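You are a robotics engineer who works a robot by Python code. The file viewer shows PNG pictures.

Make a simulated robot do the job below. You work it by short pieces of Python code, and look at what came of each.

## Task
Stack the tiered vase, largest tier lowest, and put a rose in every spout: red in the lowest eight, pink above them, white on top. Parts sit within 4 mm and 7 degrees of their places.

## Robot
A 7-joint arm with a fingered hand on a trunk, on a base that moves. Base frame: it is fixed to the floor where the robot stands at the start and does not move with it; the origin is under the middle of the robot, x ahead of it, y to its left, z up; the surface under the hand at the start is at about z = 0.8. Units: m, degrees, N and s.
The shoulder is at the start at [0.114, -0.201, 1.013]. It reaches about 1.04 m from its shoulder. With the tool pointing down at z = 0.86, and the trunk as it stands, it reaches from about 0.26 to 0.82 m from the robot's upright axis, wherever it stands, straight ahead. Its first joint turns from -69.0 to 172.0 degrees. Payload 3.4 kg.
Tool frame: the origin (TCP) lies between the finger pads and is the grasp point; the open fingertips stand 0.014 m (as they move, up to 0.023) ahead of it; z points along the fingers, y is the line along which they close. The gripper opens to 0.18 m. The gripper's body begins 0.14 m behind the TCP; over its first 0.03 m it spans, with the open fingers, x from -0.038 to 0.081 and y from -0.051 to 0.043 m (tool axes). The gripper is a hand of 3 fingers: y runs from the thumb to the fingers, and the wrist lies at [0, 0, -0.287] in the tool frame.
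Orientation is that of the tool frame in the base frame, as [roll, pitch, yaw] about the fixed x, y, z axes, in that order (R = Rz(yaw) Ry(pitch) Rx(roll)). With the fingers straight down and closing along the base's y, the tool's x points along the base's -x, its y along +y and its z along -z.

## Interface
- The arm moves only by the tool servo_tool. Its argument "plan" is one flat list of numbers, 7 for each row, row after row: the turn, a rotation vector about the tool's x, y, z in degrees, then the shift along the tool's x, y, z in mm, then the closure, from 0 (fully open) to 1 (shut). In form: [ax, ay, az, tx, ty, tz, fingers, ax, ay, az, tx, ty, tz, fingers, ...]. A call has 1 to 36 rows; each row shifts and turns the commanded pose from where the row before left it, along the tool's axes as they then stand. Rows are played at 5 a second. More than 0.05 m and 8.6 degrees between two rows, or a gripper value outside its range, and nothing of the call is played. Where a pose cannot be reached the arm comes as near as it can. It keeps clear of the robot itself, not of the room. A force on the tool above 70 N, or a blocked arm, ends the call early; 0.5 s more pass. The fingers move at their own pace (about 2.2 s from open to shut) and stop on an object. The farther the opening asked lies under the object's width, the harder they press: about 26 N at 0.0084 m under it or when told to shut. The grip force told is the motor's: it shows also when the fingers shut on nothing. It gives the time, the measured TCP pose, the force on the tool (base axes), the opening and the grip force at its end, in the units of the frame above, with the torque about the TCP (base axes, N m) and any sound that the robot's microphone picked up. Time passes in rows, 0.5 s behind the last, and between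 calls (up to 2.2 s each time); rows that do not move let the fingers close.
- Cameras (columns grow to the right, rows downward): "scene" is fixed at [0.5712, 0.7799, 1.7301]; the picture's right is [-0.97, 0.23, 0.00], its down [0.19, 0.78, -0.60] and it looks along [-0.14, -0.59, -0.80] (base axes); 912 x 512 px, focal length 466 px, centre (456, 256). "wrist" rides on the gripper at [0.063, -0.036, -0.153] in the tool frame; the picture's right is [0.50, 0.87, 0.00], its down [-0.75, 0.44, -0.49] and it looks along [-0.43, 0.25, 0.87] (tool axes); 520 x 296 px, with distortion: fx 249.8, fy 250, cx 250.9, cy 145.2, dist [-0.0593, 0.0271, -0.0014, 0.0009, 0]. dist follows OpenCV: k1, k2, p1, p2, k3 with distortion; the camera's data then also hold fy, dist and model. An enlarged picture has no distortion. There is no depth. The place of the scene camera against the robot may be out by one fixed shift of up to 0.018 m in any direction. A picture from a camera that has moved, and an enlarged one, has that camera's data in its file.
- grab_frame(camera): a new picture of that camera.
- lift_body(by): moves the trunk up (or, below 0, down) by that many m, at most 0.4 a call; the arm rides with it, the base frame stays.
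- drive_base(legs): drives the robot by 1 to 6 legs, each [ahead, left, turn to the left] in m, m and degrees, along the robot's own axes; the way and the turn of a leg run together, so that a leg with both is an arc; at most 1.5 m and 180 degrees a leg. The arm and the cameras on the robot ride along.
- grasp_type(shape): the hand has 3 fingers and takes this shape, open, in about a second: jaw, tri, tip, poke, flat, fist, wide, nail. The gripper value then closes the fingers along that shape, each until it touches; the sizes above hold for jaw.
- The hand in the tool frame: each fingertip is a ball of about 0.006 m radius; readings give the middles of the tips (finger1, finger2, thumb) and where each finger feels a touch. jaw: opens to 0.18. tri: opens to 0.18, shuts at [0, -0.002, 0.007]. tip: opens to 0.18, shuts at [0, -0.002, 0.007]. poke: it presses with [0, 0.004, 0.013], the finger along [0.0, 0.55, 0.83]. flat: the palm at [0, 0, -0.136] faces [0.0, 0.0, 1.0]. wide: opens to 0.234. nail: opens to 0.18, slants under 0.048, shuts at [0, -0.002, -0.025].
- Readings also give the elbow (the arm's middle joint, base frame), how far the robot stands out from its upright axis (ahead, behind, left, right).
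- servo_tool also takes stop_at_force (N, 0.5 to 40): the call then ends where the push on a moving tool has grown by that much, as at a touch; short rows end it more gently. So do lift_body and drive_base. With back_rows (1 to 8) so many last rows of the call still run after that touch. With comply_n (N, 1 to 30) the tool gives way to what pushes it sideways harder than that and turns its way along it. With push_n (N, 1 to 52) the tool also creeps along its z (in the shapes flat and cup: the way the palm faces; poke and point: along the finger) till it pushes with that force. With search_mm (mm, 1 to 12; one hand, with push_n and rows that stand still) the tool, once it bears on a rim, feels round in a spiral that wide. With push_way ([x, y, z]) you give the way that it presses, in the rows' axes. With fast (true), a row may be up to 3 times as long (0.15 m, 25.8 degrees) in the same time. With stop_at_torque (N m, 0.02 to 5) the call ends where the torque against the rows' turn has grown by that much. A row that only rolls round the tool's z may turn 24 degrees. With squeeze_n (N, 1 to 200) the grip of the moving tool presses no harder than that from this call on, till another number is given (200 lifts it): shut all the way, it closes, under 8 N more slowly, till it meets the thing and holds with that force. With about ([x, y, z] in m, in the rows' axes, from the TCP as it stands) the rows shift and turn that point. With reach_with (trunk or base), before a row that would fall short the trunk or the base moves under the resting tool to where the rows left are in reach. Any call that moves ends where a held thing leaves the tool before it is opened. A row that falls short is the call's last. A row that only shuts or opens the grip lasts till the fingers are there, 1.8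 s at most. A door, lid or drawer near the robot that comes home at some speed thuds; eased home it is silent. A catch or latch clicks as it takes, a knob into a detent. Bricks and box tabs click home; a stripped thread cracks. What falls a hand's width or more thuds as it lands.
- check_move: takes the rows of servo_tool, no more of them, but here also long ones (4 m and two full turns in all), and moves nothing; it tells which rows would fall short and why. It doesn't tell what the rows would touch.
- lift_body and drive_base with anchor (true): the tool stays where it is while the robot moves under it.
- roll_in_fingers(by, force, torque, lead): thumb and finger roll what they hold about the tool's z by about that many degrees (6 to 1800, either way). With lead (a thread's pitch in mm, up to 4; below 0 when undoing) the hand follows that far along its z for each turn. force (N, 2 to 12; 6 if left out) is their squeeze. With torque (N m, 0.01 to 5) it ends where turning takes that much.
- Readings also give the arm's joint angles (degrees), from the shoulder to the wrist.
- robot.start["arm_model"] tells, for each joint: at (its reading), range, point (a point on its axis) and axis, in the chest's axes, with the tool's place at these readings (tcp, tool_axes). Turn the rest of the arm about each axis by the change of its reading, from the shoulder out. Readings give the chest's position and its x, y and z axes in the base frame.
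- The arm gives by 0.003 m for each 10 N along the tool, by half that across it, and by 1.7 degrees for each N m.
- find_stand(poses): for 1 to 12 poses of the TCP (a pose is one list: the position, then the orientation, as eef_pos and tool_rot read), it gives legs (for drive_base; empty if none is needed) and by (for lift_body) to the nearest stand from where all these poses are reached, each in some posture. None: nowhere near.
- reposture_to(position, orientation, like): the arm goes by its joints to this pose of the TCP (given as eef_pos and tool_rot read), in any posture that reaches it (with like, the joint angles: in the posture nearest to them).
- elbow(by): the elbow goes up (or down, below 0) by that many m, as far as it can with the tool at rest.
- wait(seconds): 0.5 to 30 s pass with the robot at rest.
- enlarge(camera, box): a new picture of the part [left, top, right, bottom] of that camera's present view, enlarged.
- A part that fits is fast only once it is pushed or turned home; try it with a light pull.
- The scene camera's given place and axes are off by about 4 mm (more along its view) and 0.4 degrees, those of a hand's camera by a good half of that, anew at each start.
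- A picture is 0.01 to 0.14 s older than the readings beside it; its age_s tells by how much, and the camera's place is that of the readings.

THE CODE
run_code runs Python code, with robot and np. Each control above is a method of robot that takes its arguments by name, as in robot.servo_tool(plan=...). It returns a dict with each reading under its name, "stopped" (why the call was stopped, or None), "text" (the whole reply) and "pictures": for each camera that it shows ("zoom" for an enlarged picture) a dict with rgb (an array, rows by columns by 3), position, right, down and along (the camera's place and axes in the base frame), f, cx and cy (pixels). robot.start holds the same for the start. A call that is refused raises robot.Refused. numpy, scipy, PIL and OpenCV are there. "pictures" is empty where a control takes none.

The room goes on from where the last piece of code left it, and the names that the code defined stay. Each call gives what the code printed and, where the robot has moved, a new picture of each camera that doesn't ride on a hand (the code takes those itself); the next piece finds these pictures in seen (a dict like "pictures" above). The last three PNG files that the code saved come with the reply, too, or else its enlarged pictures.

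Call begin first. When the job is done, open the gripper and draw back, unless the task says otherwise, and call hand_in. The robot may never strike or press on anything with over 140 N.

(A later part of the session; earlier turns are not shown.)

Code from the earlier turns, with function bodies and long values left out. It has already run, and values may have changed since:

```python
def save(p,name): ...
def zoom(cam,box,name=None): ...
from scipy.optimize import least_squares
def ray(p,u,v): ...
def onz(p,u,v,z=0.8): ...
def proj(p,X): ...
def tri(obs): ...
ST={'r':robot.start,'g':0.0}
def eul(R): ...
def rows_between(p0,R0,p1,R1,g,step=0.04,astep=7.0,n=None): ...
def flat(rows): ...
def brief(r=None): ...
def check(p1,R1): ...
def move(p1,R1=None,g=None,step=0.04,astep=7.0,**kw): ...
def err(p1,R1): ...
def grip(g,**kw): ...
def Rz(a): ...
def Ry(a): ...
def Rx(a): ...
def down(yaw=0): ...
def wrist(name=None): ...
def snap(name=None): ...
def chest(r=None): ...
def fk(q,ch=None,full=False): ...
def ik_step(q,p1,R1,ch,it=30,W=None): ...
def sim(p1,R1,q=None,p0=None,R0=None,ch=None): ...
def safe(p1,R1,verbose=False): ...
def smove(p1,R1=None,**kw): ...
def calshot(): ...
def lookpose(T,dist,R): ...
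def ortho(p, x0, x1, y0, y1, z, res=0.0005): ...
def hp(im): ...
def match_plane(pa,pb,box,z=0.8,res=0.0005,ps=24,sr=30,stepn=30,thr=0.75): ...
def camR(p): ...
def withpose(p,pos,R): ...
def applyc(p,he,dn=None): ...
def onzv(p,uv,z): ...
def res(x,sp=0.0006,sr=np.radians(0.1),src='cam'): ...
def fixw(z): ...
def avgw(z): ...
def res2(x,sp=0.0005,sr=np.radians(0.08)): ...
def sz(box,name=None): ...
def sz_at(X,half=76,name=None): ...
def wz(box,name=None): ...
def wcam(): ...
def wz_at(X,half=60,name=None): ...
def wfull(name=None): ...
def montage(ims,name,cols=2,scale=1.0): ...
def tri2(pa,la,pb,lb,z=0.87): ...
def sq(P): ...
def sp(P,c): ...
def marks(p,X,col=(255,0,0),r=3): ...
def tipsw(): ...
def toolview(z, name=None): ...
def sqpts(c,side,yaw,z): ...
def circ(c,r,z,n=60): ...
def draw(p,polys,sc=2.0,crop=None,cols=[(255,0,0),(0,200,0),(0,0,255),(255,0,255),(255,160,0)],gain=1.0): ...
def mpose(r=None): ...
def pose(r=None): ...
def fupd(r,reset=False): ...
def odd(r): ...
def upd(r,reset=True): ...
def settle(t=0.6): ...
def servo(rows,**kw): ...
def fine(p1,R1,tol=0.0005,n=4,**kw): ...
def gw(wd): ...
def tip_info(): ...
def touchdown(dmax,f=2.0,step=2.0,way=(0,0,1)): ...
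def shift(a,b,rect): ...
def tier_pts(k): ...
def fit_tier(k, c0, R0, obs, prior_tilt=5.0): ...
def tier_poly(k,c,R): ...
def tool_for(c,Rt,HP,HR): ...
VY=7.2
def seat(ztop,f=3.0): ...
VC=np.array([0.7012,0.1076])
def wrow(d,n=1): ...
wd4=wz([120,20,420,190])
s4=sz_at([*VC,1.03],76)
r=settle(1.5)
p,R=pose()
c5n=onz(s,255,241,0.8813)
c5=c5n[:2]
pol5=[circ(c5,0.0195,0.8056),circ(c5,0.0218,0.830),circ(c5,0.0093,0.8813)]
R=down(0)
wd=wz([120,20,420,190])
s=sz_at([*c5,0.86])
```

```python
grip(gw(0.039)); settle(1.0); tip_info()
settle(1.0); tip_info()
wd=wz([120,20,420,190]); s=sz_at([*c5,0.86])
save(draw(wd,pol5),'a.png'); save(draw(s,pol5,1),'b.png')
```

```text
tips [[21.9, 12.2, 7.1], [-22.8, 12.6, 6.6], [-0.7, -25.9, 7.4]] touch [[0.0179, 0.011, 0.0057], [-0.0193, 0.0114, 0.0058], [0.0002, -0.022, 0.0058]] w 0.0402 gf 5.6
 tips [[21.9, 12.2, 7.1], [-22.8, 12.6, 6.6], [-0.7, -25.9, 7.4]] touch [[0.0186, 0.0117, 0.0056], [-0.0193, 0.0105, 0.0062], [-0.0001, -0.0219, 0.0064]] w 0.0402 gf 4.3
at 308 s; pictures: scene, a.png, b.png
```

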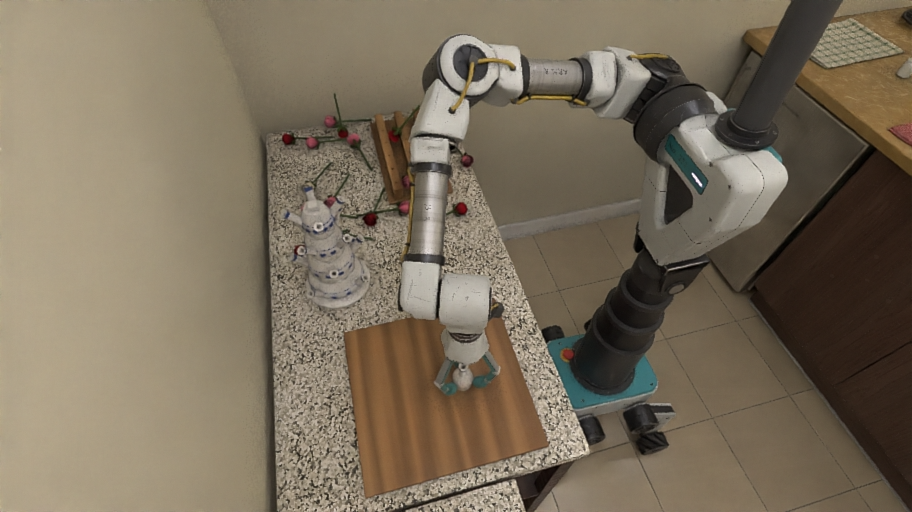

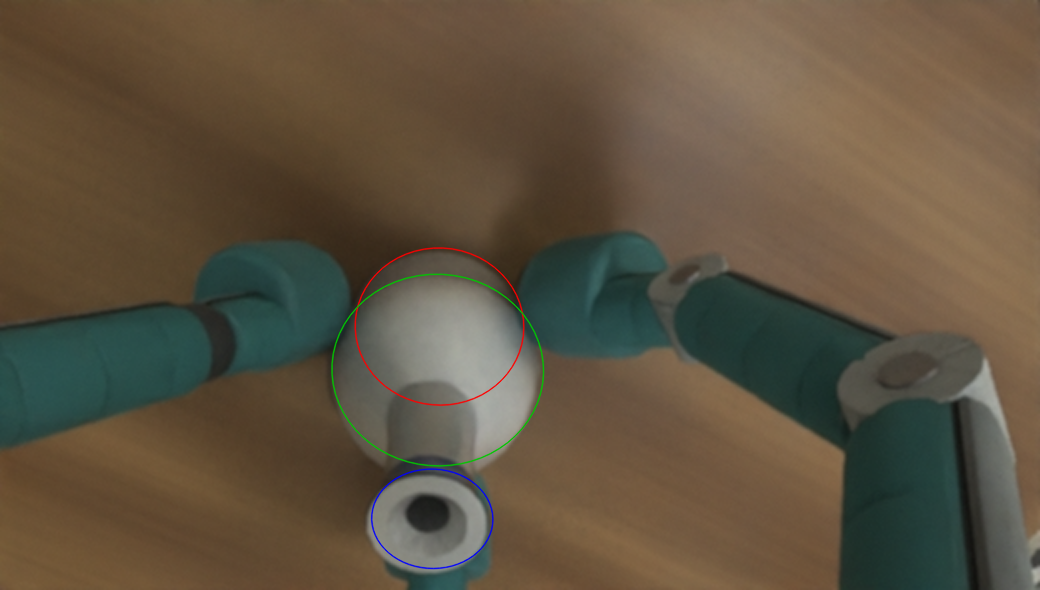

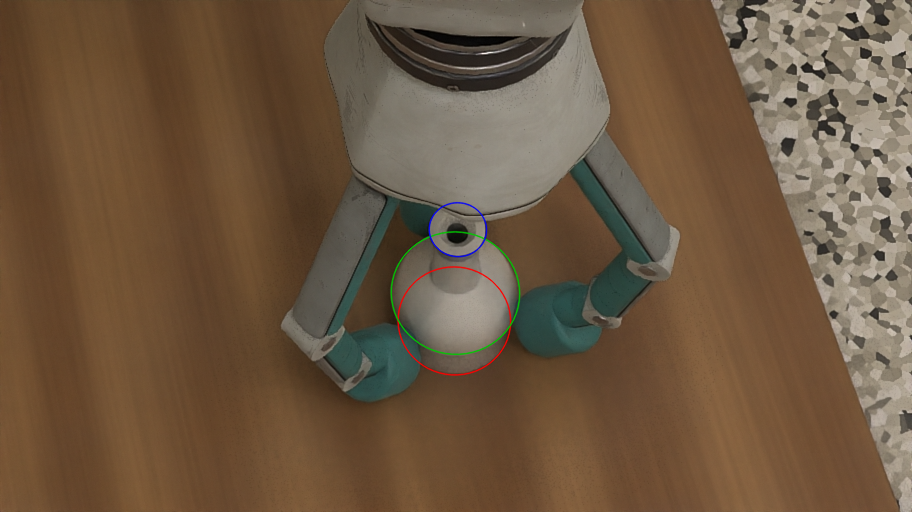

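```python
r=servo([[0,0,0,0,0,-2,ST['g']]]*4); r=settle(2); print(r.get('mean force')); brief(); tip_info()
wa=wz([120,20,420,190]); settle(5); wb=wz([120,20,420,190]); print(shift(wa,wb,(175,215,255,290))); tip_info()
montage([wd,wb],'a.png')
```

```text
[0.06, -0.16, -0.68]
pos [0.4736 0.4205 0.844 ] rot [-180.0, 0.0, -179.9] F [0.2, 0.2, -0.7] w 0.0402 gf 4.4 stop None
 tips [[21.9, 12.2, 7.1], [-22.8, 12.6, 6.6], [-0.7, -25.9, 7.4]] touch [[0.0175, 0.0111, 0.0058], [-0.0193, 0.0106, 0.0056], [0.0001, -0.022, 0.0061]] w 0.0402 gf 4.4
(array([-0.32, -0.03]), 0.997)
 tips [[21.5, 13.1, 6.5], [-23.3, 12.7, 7.1], [-0.7, -25.9, 7.4]] touch [[0.0176, 0.011, 0.006], [-0.0189, 0.0107, 0.0065], [0.0001, -0.0222, 0.0053]] w 0.0405 gf 4.0
at 316 s; pictures: scene, a.png
```

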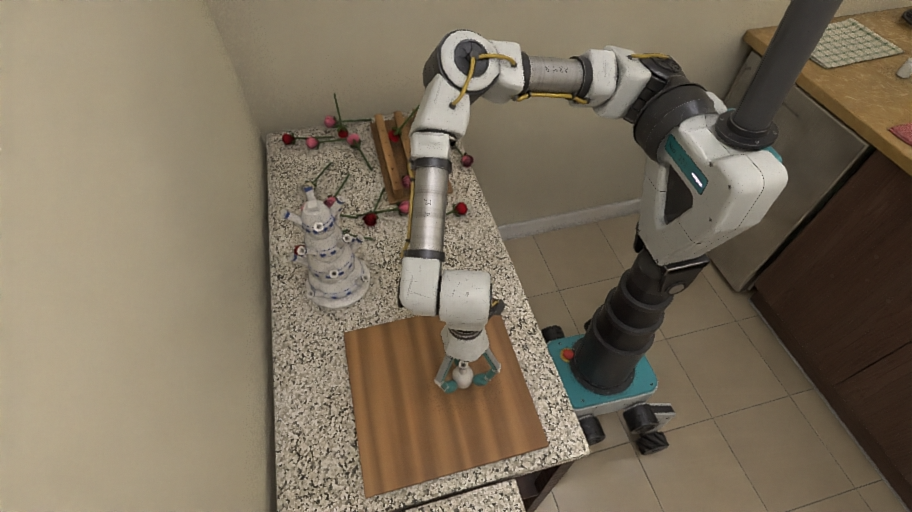

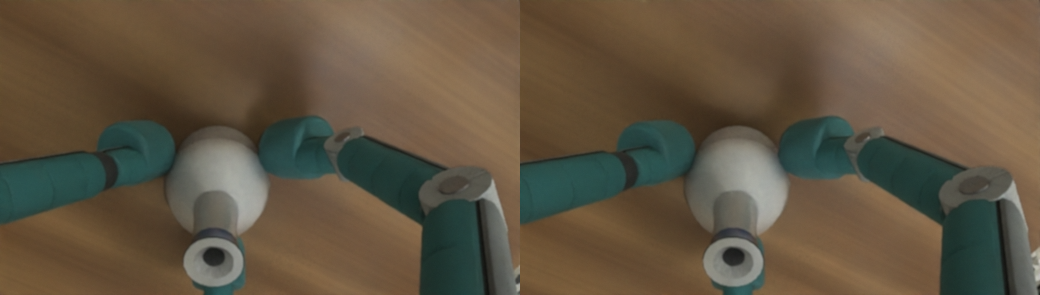

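```python
p,R=pose(); move(p+[0,0,0.09],R,step=0.015)
Rv=Rx(92)@down(0); pv=[0.47,0.42,0.97]
q,E,P=sim(pv,Rv); print(q,E,P[:,3:,2].min(0)); print(P[-1])
smove(pv,Rv,step=0.01,astep=3); settle(); tip_info()
s=sz_at(pose()[0]+0.03*Rv[:,2]); wb=wz([120,20,420,190]); print(shift(wa,wb,(175,215,255,290)))
save(draw(s,[],3,crop=(300,130,620,380),gain=1.6),'a.png')
```

```text
[ 39.8872  41.7783 -68.7817 100.5234 -24.0501  37.6197  71.3294] 4.555345725857398e-05 [0.9772 0.9376 0.96   0.9619]
[[ 0.0355  0.1804  1.2151]
 [ 0.0347  0.1055  1.2153]
 [ 0.0855  0.0278  1.1466]
 [ 0.2255 -0.1312  0.9772]
 [ 0.3091 -0.0577  0.9376]
 [ 0.47    0.1329  0.96  ]
 [ 0.47    0.1879  0.9619]]
 tips [[21.6, 11.1, 7.4], [-21.7, 12.3, 7.0], [0.8, -26.0, 6.8]] touch [[0.0174, 0.0095, 0.0056], [-0.0185, 0.0103, 0.0058], [-0.0002, -0.0218, 0.0062]] w 0.0414 gf 4.3
(array([15.43, 23.14]), 0.386)
at 325 s; pictures: scene, a.png
```

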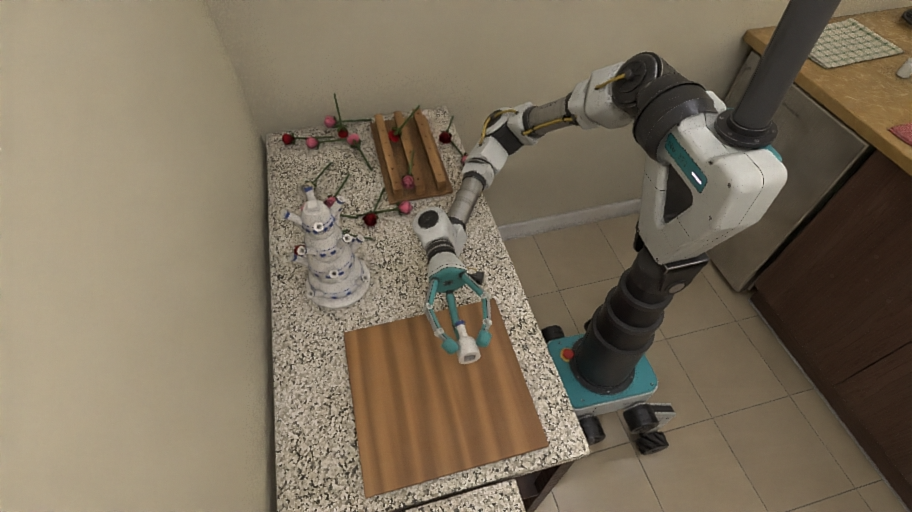

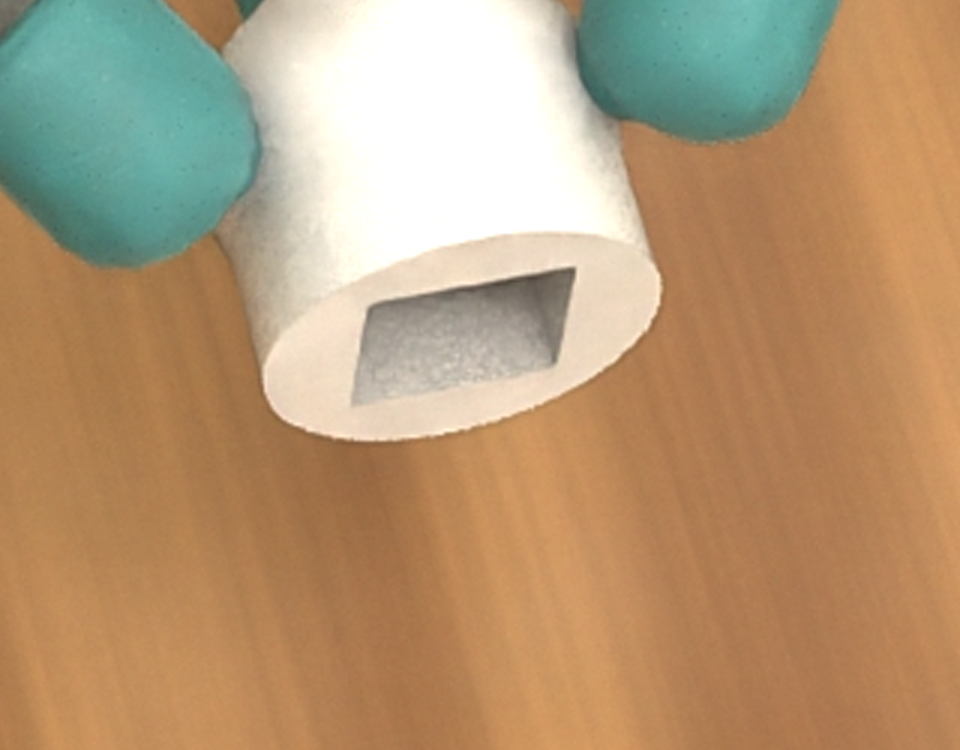

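```python
p,R=pose(); Q=[]
for u,v in [(370,305),(575,267),(555,365),(352,405)]:
    o,d=ray(s,300+(u+0.5)/3-0.5,130+(v+0.5)/3-0.5); o=R.T@(o-p); d=R.T@d; X=o+d*(0.0304-o[2])/d[2]; Q.append(X)
Q=np.array(Q); print(Q*1000); sq(Q)
e=np.diff(np.r_[Q,Q[:1]],axis=0); print(np.degrees(np.arctan2(e[:,1],e[:,0])),np.linalg.norm(e,axis=1))
smove([0.47,0.40,0.97],down(0),step=0.01,astep=3); settle(); tip_info(); print(ST['r']['joint angles'],ST['r']['elbow'])
wc=wz([120,20,420,190]); montage([wa,wb,wc],'a.png')
```

```text
[[-10.6699  19.779   30.4   ]
 [  9.4457  18.4409  30.4   ]
 [  7.9749  -1.1172  30.4   ]
 [-12.3058  -0.174   30.4   ]]
  square centre [-0.0014  0.0092  0.0304] side 0.02002357638958933 yaw -3.8511610342969176
[ -3.8059 -94.3008 177.3372  85.3129] [0.0202 0.0196 0.0203 0.02  ]
 tips [[21.0, 11.8, 7.2], [-21.7, 12.3, 7.0], [-0.3, -24.2, 7.2]] touch [[0.0176, 0.011, 0.0057], [-0.0192, 0.0109, 0.0055], [-0.0002, -0.021, 0.0057]] w 0.04 gf 4.7
[122.5, 7.5, -120.5, 91.6, -59.4, 66.2, 158.7] [0.3783, 0.0778, 1.3902]
at 333 s; pictures: scene, a.png
```

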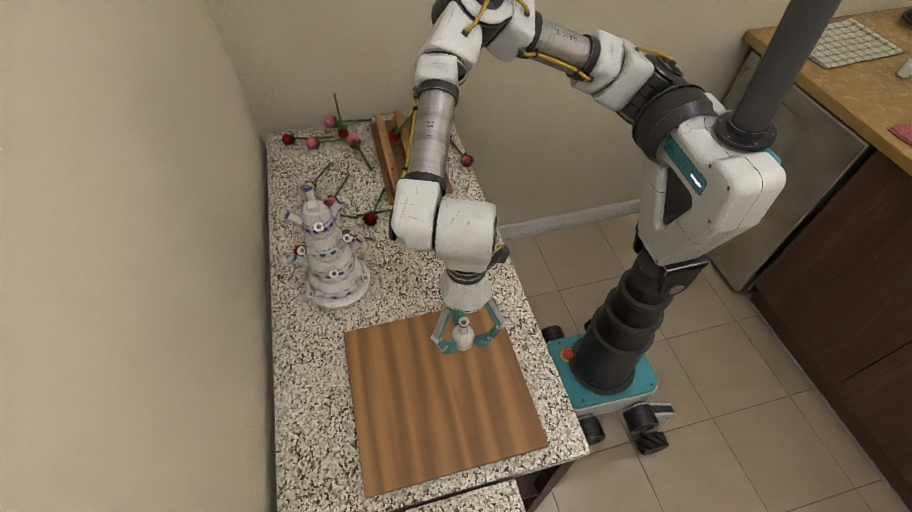

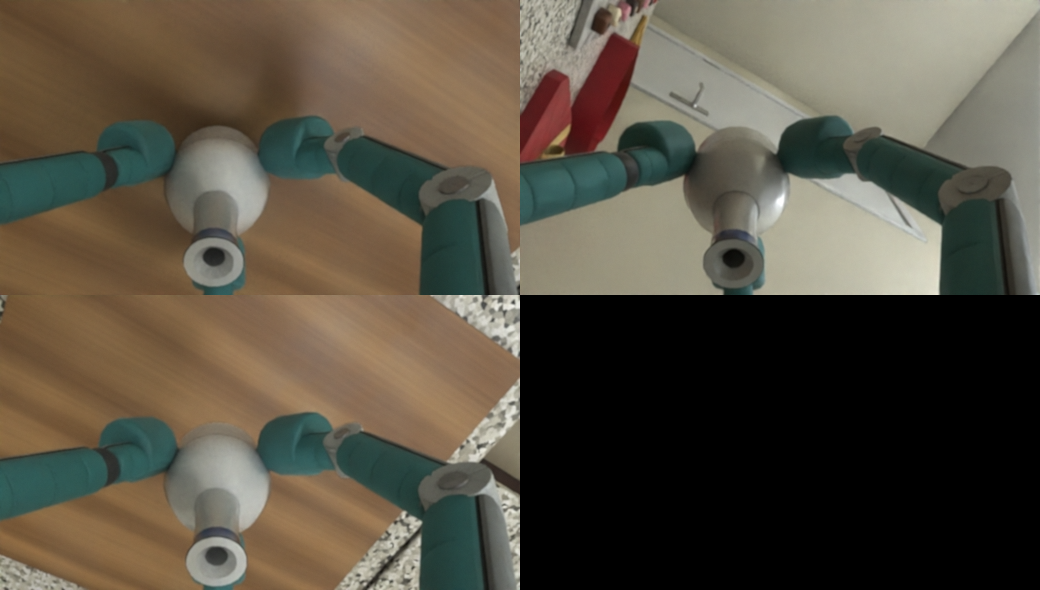

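```python
obs=[(s4,'m',u/1.5,v/1.5) for u,v in [(385,352),(698,468),(904,216)]]+[(wd4,'m',u/2,v/2) for u,v in [(245,210),(575,120),(630,416),(351,484)]]+[(wd4,'p',u/2,v/2) for u,v in [(438,285),(467,376),(406,345),(503,318)]]
c4,R4=fit_tier(4,np.array([*VC,1.067]),Rz(VY),obs,prior_tilt=0.05)
R=down(3.4)
smove([0.52,0.3,1.15],R,step=0.015); smove([*c4[:2],1.15],R,step=0.015); move([*c4[:2],1.11],R,step=0.008); print(fine([*c4[:2],1.108],R)); settle(1); tip_info()
s=sz_at([*VC,1.08],76); wd=wz([150,70,370,195])
p,R=pose()
pol5=[circ(p,0.0195,p[2]-0.034),circ(p,0.0218,p[2]-0.005),circ(p,0.0093,p[2]+0.0455)]+tier_poly(4,c4,R4)
save(draw(s,pol5,2.5,crop=(230,30,700,400)),'a.png'); save(draw(wd,pol5,2),'b.png')
```

```text
centre [0.7005 0.1066 1.0661] rpy [-0.   0.   7.6] res mm [ 0.7 -0.1  0.3 -0.4  0.1  0.3  0.4  0.7  0.2  0.3 -0.1  0.4  0.2  0.2  0.2 -0.4 -0.5 -0.1 -0.8 -0.3 -0.2  0. ]
(array([ 0.1437, -0.0623,  0.386 ]), array([-0.0609,  0.0261,  0.0001]))
 tips [[21.8, 11.2, 7.3], [-21.7, 12.3, 7.0], [-0.3, -24.2, 7.2]] touch [[0.0178, 0.0096, 0.0066], [-0.0183, 0.0115, 0.0055], [0.0001, -0.0206, 0.0053]] w 0.0406 gf 4.8
at 344 s; pictures: scene, a.png, b.png
```

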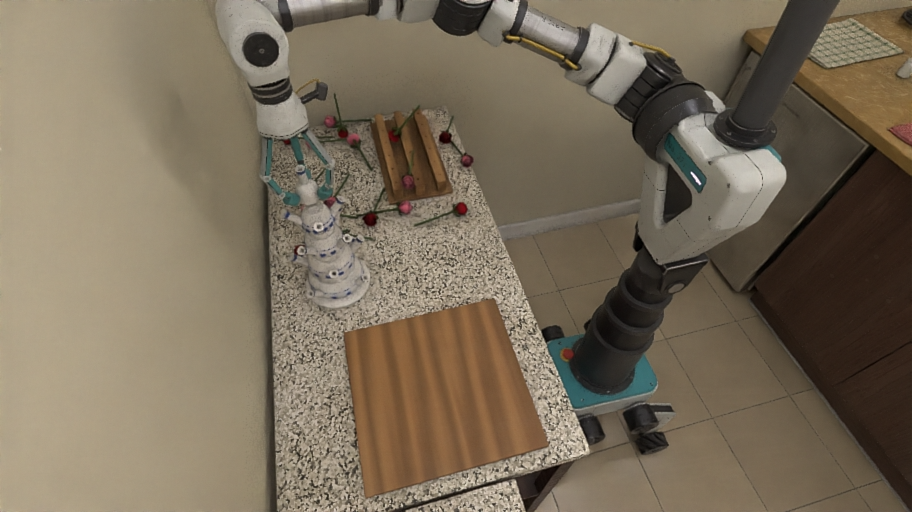

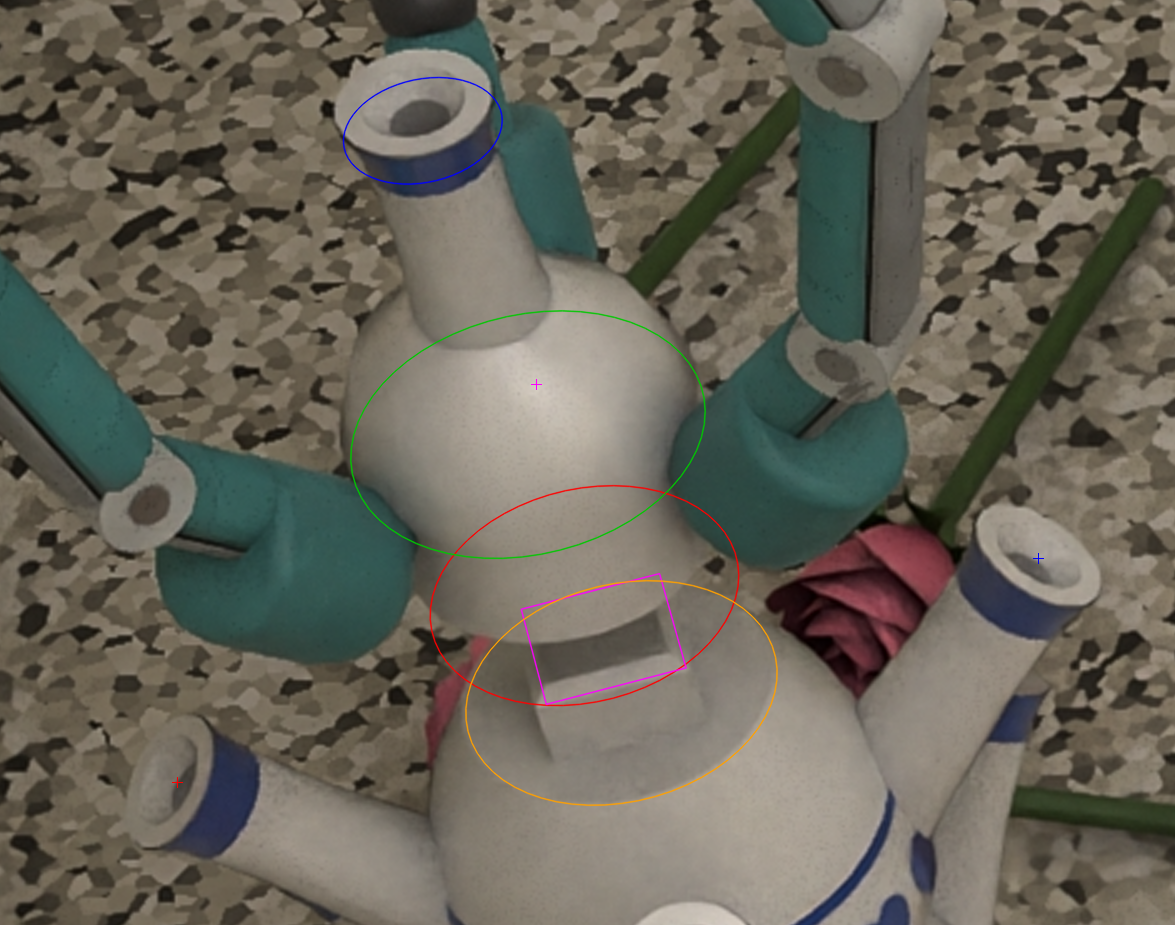

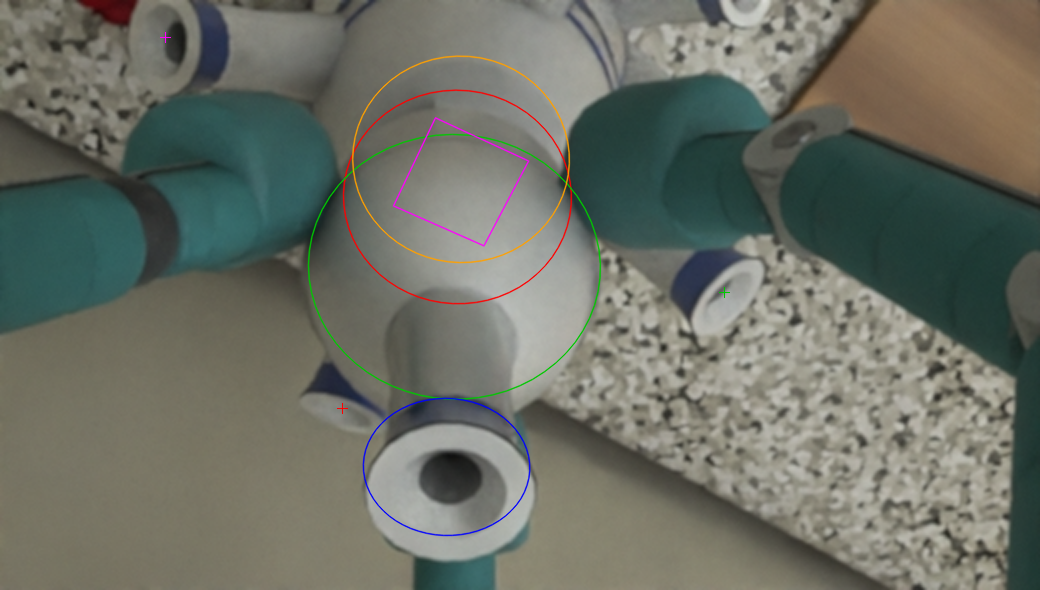

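```python
def cr(u,v,sc=1,o=(0,0)): return (o[0]+(u+0.5)/sc-0.5,o[1]+(v+0.5)/sc-0.5)
m5,e=tri([(s,*cr(415,103,2.5,(230,30))),(wd,*cr(450,491,2))]); print(m5,e,m5-p)
for u,v in [(440,615),(540,642),(620,625)]:
    for dz in (0.072,0.0745):
        X=onz(s,*cr(u,v,2.5,(230,30)),m5[2]-dz); print(dz,X-m5,np.linalg.norm((X-m5)[:2]))
M5=R.T@(m5-p)
tg=np.array([*c4[:2],1.0665+0.004+0.074])-R@M5; print(tg)
move(tg,R,step=0.004); print(fine(tg,R)); settle(1)
s=sz_at([*VC,1.08],76); wd=wz([150,70,370,195])
p,R=pose(); m=p+R@M5
pol5=[circ(m,0.0198,m[2]-0.074),circ(m,0.0218,m[2]-0.050),circ(m,0.0093,m[2])]+tier_poly(4,c4,R4)
save(draw(s,pol5,2.5,crop=(230,30,700,400)),'a.png'); save(draw(wd,pol5,2),'b.png')
```

```text
[0.7006 0.1067 1.1582] [0.09, 0.09] [-0.0004  0.0003  0.05  ]
0.072 [ 0.016   0.0116 -0.072 ] 0.01973757217274789
0.0745 [ 0.0165  0.009  -0.0745] 0.01881109374957837
0.072 [ 0.0039  0.0192 -0.072 ] 0.01962683796081692
0.0745 [ 0.0044  0.0167 -0.0745] 0.017253657994258143
0.072 [-0.006   0.0185 -0.072 ] 0.01949530792699547
0.0745 [-0.0055  0.016  -0.0745] 0.01692718440494208
[0.7009 0.1063 1.0945]
(array([ 0.1779, -0.1661,  0.1827]), array([-0.024 ,  0.0103, -0.0166]))
at 347 s; pictures: scene, a.png, b.png
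```

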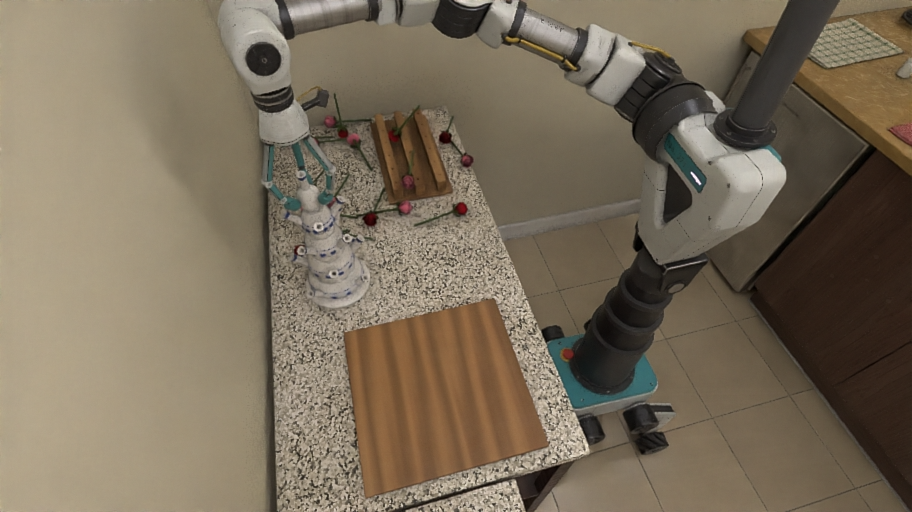

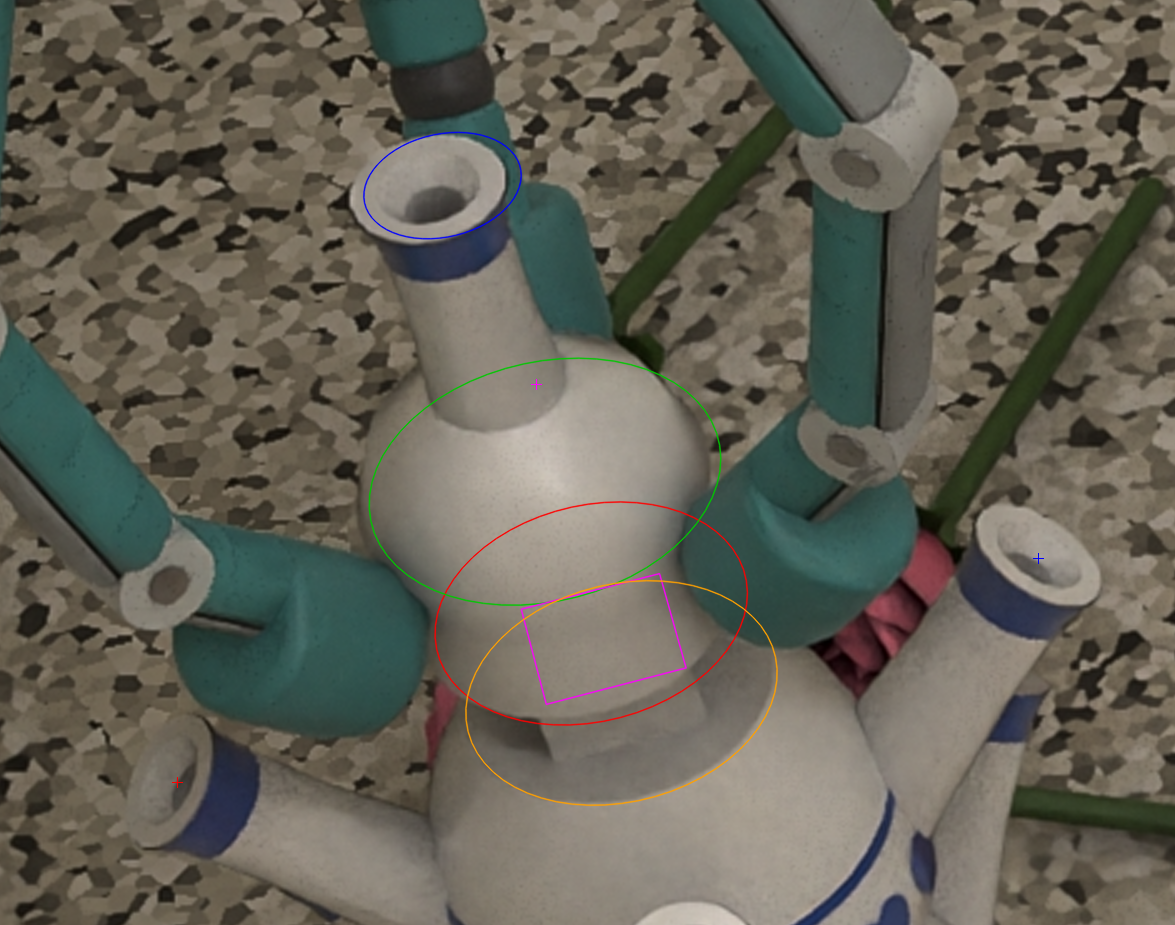

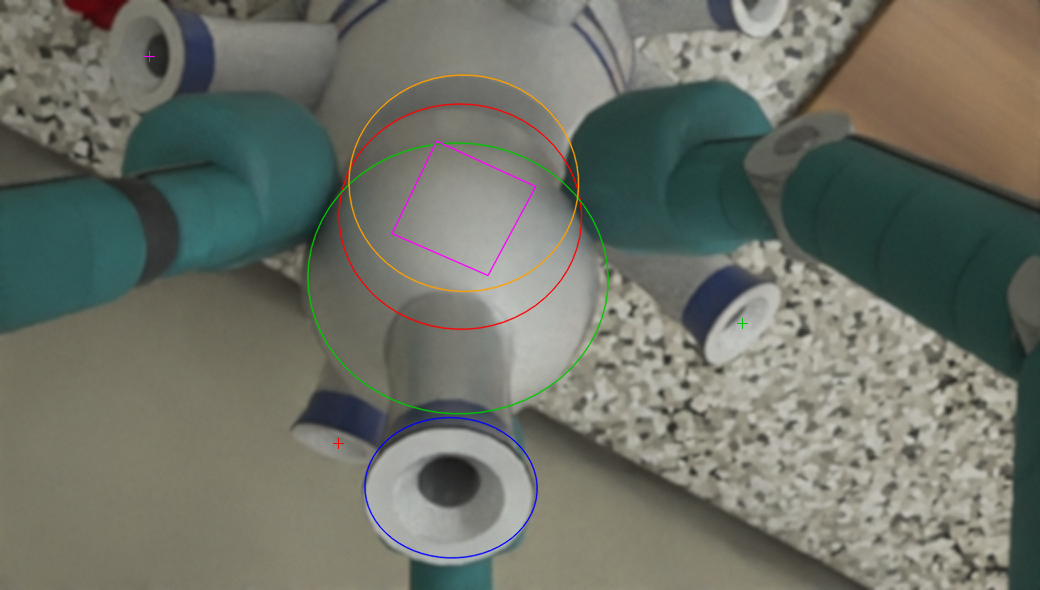

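```python
m5,e=tri([(s,*cr(428,189,2.5,(230,30))),(wd,*cr(449,495,2))]); print(m5,e,m5-p)
c4b,_=fit_tier(4,c4,R4,[(s,'m',*cr(u,v,2.5,(230,30))) for u,v in [(172,782),(1037,555)]]+[(wd,'m',*cr(u,v,2)) for u,v in [(148,54),(742,323),(333,441)]]+obs[:3],prior_tilt=0.05)
d=(c4b-m5)*1000; d[2]=0; print(d)
servo(wrow(d)); settle(0.5)
M5=R.T@(m5-p)
r=touchdown(0.019,1.5,1.0); p,R=pose(); print('mouth at',p+R@M5,'want',1.0665-0.0125+0.072); r=settle(1); print(r.get('mean force')); tip_info()
s=sz_at([*VC,1.08],76); wd=wz([150,70,370,195])
m=np.array([*c4b[:2],1.126])
pol5=[circ(m,0.0198,m[2]-0.072),circ(m,0.0218,m[2]-0.050),circ(m,0.0093,m[2])]
save(draw(s,pol5,2.5,crop=(230,30,700,400)),'a.png'); save(draw(wd,pol5,2),'b.png')
```

```text
[0.7022 0.1067 1.1446] [0.42, 0.42] [0.001  0.0007 0.0496]
centre [0.7008 0.1063 1.066 ] rpy [-0.   0.   7.5] res mm [ 0.5 -0.2 -0.1  0.4 -0.2  0.2 -0.5  0.   0.6  0.3  0.4 -0.2 -0.1 -0.4 -0.2  0.3]
[-1.4315 -0.3672  0.    ]
  >> stopped in row 8: the force on the tool changed by as much as was asked; the commanded pose now lies on the row's line, as far along as the tool got
mouth at [0.6999 0.1065 1.1401] want 1.1260000000000001
[-0.14, 0.54, -0.26]
 tips [[21.7, 11.9, 7.0], [-22.2, 12.9, 6.8], [-0.3, -24.2, 7.2]] touch [[0.0186, 0.0102, 0.0053], [-0.0177, 0.0098, 0.0059], [-0.0002, -0.021, 0.005]] w 0.0405 gf 5.0
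at 352 s; pictures: scene, a.png, b.png
```

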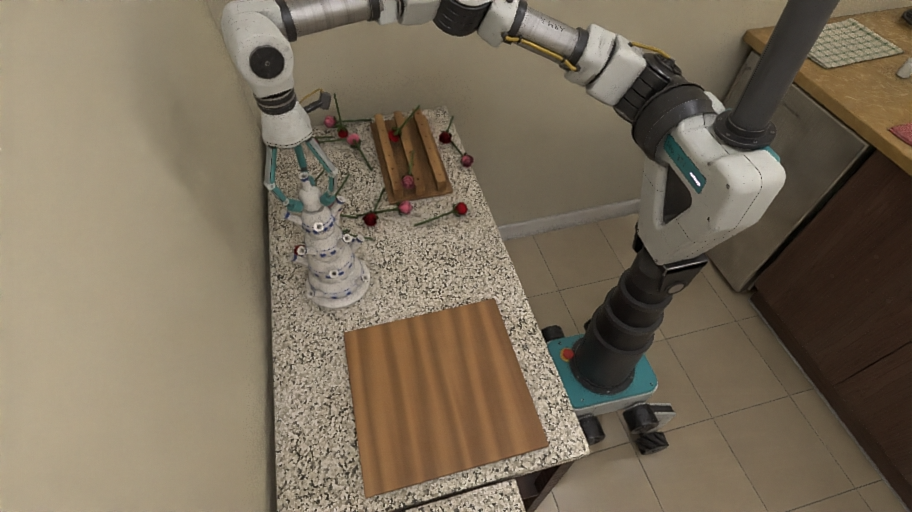

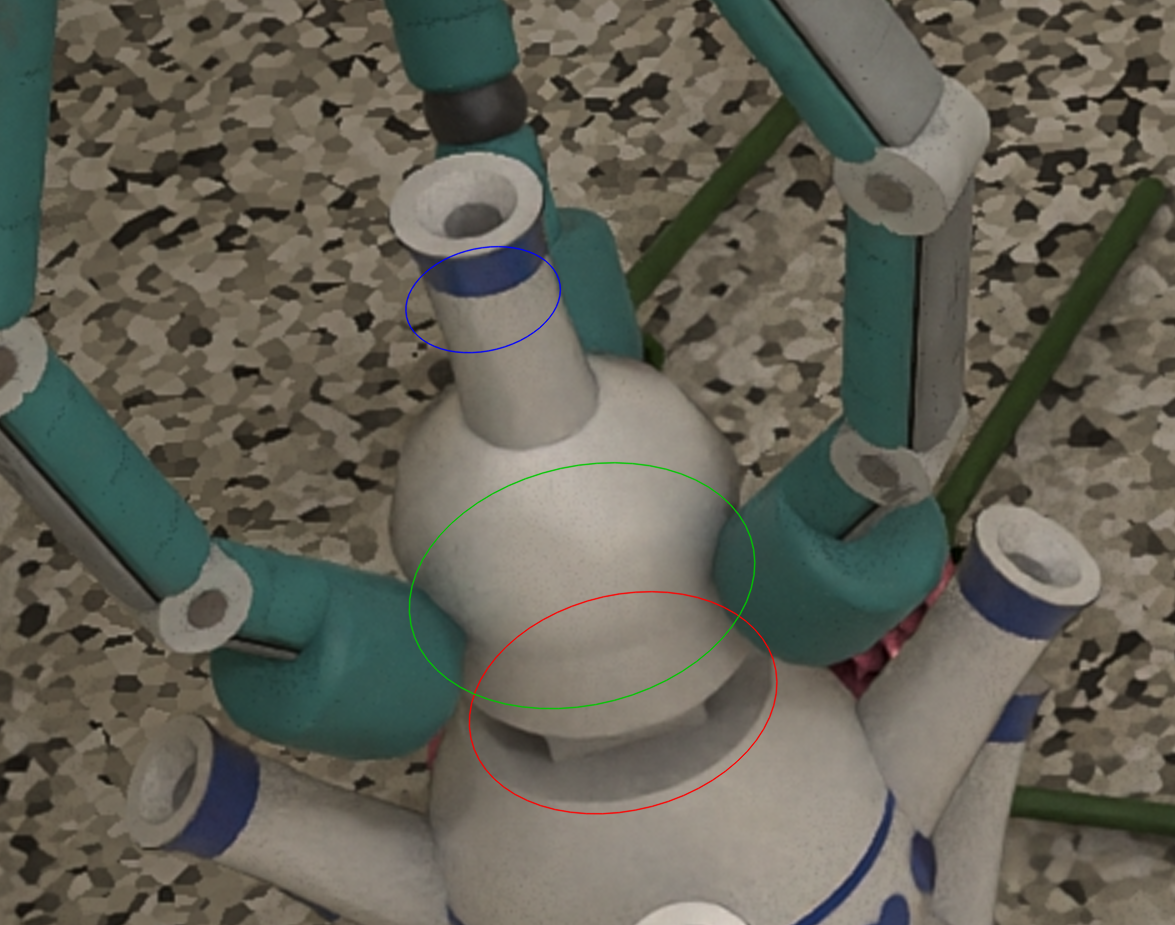

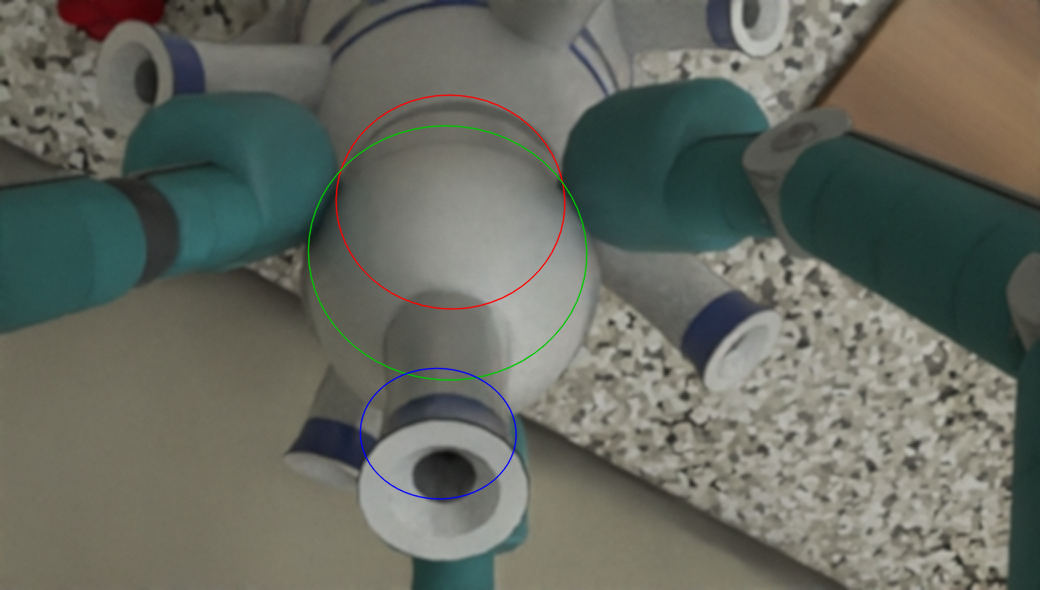

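```python
m5,e=tri([(s,*cr(466,205,2.5,(230,30))),(wd,*cr(443,490,2))]); print(m5,e,m5-p)
c4c,_=fit_tier(4,c4,R4,[(s,'m',*cr(u,v,2.5,(230,30))) for u,v in [(172,782),(1037,555)]]+[(wd,'m',*cr(u,v,2)) for u,v in [(135,74),(741,349),(327,470)]]+obs[:3],prior_tilt=0.05)
def foot_fit(s,pts,z,r=0.0196):
    X=np.array([onz(s,*a,z) for a in pts])
    o=least_squares(lambda c:np.linalg.norm(X[:,:2]-c,axis=1)-r,c4[:2]); return o.x,o.fun*1000
print(foot_fit(s,[cr(u,v,2.5,(230,30)) for u,v in [(480,707),(580,737),(660,722),(720,693),(757,655)]],m5[2]-0.072))
print(ST['r']['eef_pos'],ST['r']['tool_rot'])
```

```text
[0.6987 0.1058 1.1404] [0.45, 0.45] [-0.0002  0.      0.0499]
centre [0.7005 0.1071 1.0667] rpy [-0.   0.   7.4] res mm [ 0.6 -0.2  0.1  0.4 -0.3  1.  -0.6  0.2  0.1 -0.   0.5 -0.3  0.1 -0.3  0.1  0.3]
(array([0.6988, 0.1071]), array([ 0.5982, -0.2058, -0.5068,  0.1554,  0.5536]))
[0.699, 0.1057, 1.0906] [-179.8, -0.1, -176.7]
at 352 s; pictures: none, as the robot has not moved
```

```python
servo(wrow([0,0,1.0])+wrow([1.8,0.3,0],2)); settle(0.7)
s=sz_at([*VC,1.08],76); im0=draw(s,[],1.3,crop=(230,30,700,400))
r=touchdown(0.017,1.5,1.0); p,R=pose(); print('mouth at',p+R@M5,'want',1.0665-0.0125+0.072); r=settle(1); print(r.get('mean force')); tip_info()
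s=sz_at([*VC,1.08],76); wd=wz([150,70,370,195])
montage([im0,draw(s,pol5,1.3,crop=(230,30,700,400))],'a.png'); save(draw(wd,pol5,2),'b.png')
```

```text
>> stopped in row 6: the force on the tool changed by as much as was asked; the commanded pose now lies on the row's line, as far along as the tool got
mouth at [0.7022 0.1068 1.1398] want 1.1260000000000001
[-0.16, -0.03, -0.56]
 tips [[20.5, 11.9, 6.5], [-22.2, 12.3, 7.4], [0.0, -25.0, 6.4]] touch [[0.0174, 0.0106, 0.0061], [-0.0176, 0.01, 0.0065], [-0.0002, -0.0212, 0.0049]] w 0.0405 gf 3.9
at 356 s; pictures: scene, a.png, b.png
```

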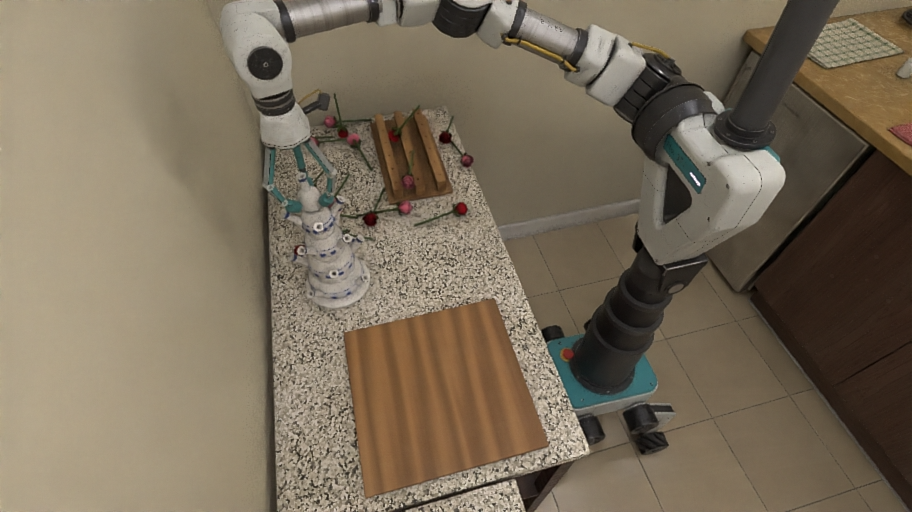

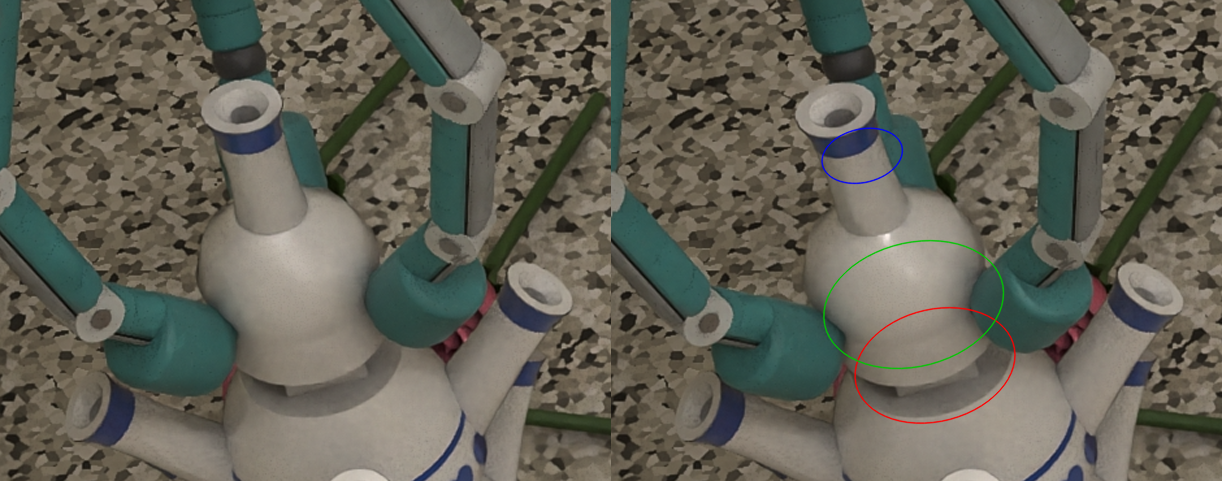

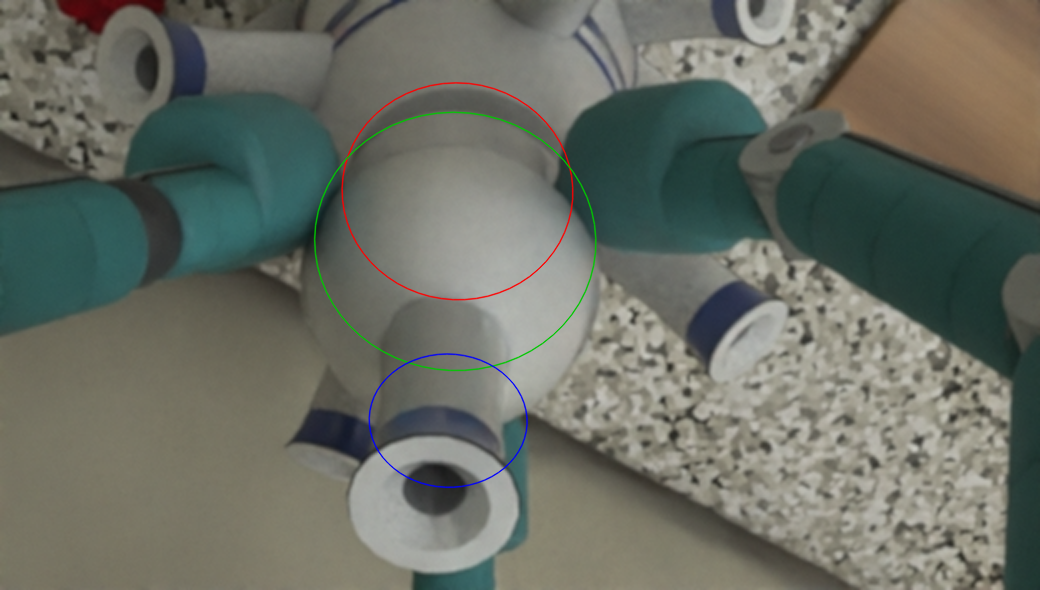

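```python
m5,e=tri([(s,*cr(225,110,1.3,(230,30))),(wd,*cr(434,503,2))]); print(m5,e,m5-p)
print(foot_fit(s,[cr(u-611,v,1.3,(230,30)) for u,v in [(862,378),(905,387),(945,378),(985,352)]],m5[2]-0.072))
ims=[]
servo(wrow([0,0,-1.0])); 
for i in range(3):
    r=servo(wrow([-1.0,0,-0.5])); r=settle(1); print(r['eef_pos'],r.get('mean force'))
    ims.append(draw(sz_at([*VC,1.08],76),pol5,1.3,crop=(230,30,700,400)))
wd=wz([150,70,370,195])
montage(ims,'a.png'); save(draw(wd,pol5,2),'b.png')
```

```text
[0.7028 0.1059 1.1403] [0.33, 0.33] [ 0.0016 -0.0002  0.0501]
(array([0.7017, 0.1074]), array([ 0.1062,  0.054 , -0.2627,  0.206 ]))
[0.7009, 0.1062, 1.0879] [0.2, 0.38, -0.92]
[0.6981, 0.1059, 1.0871] [0.77, 0.3, -0.7]
[0.6969, 0.1052, 1.0872] [1.27, 0.07, -0.3]
at 362 s; pictures: scene, a.png, b.png
```

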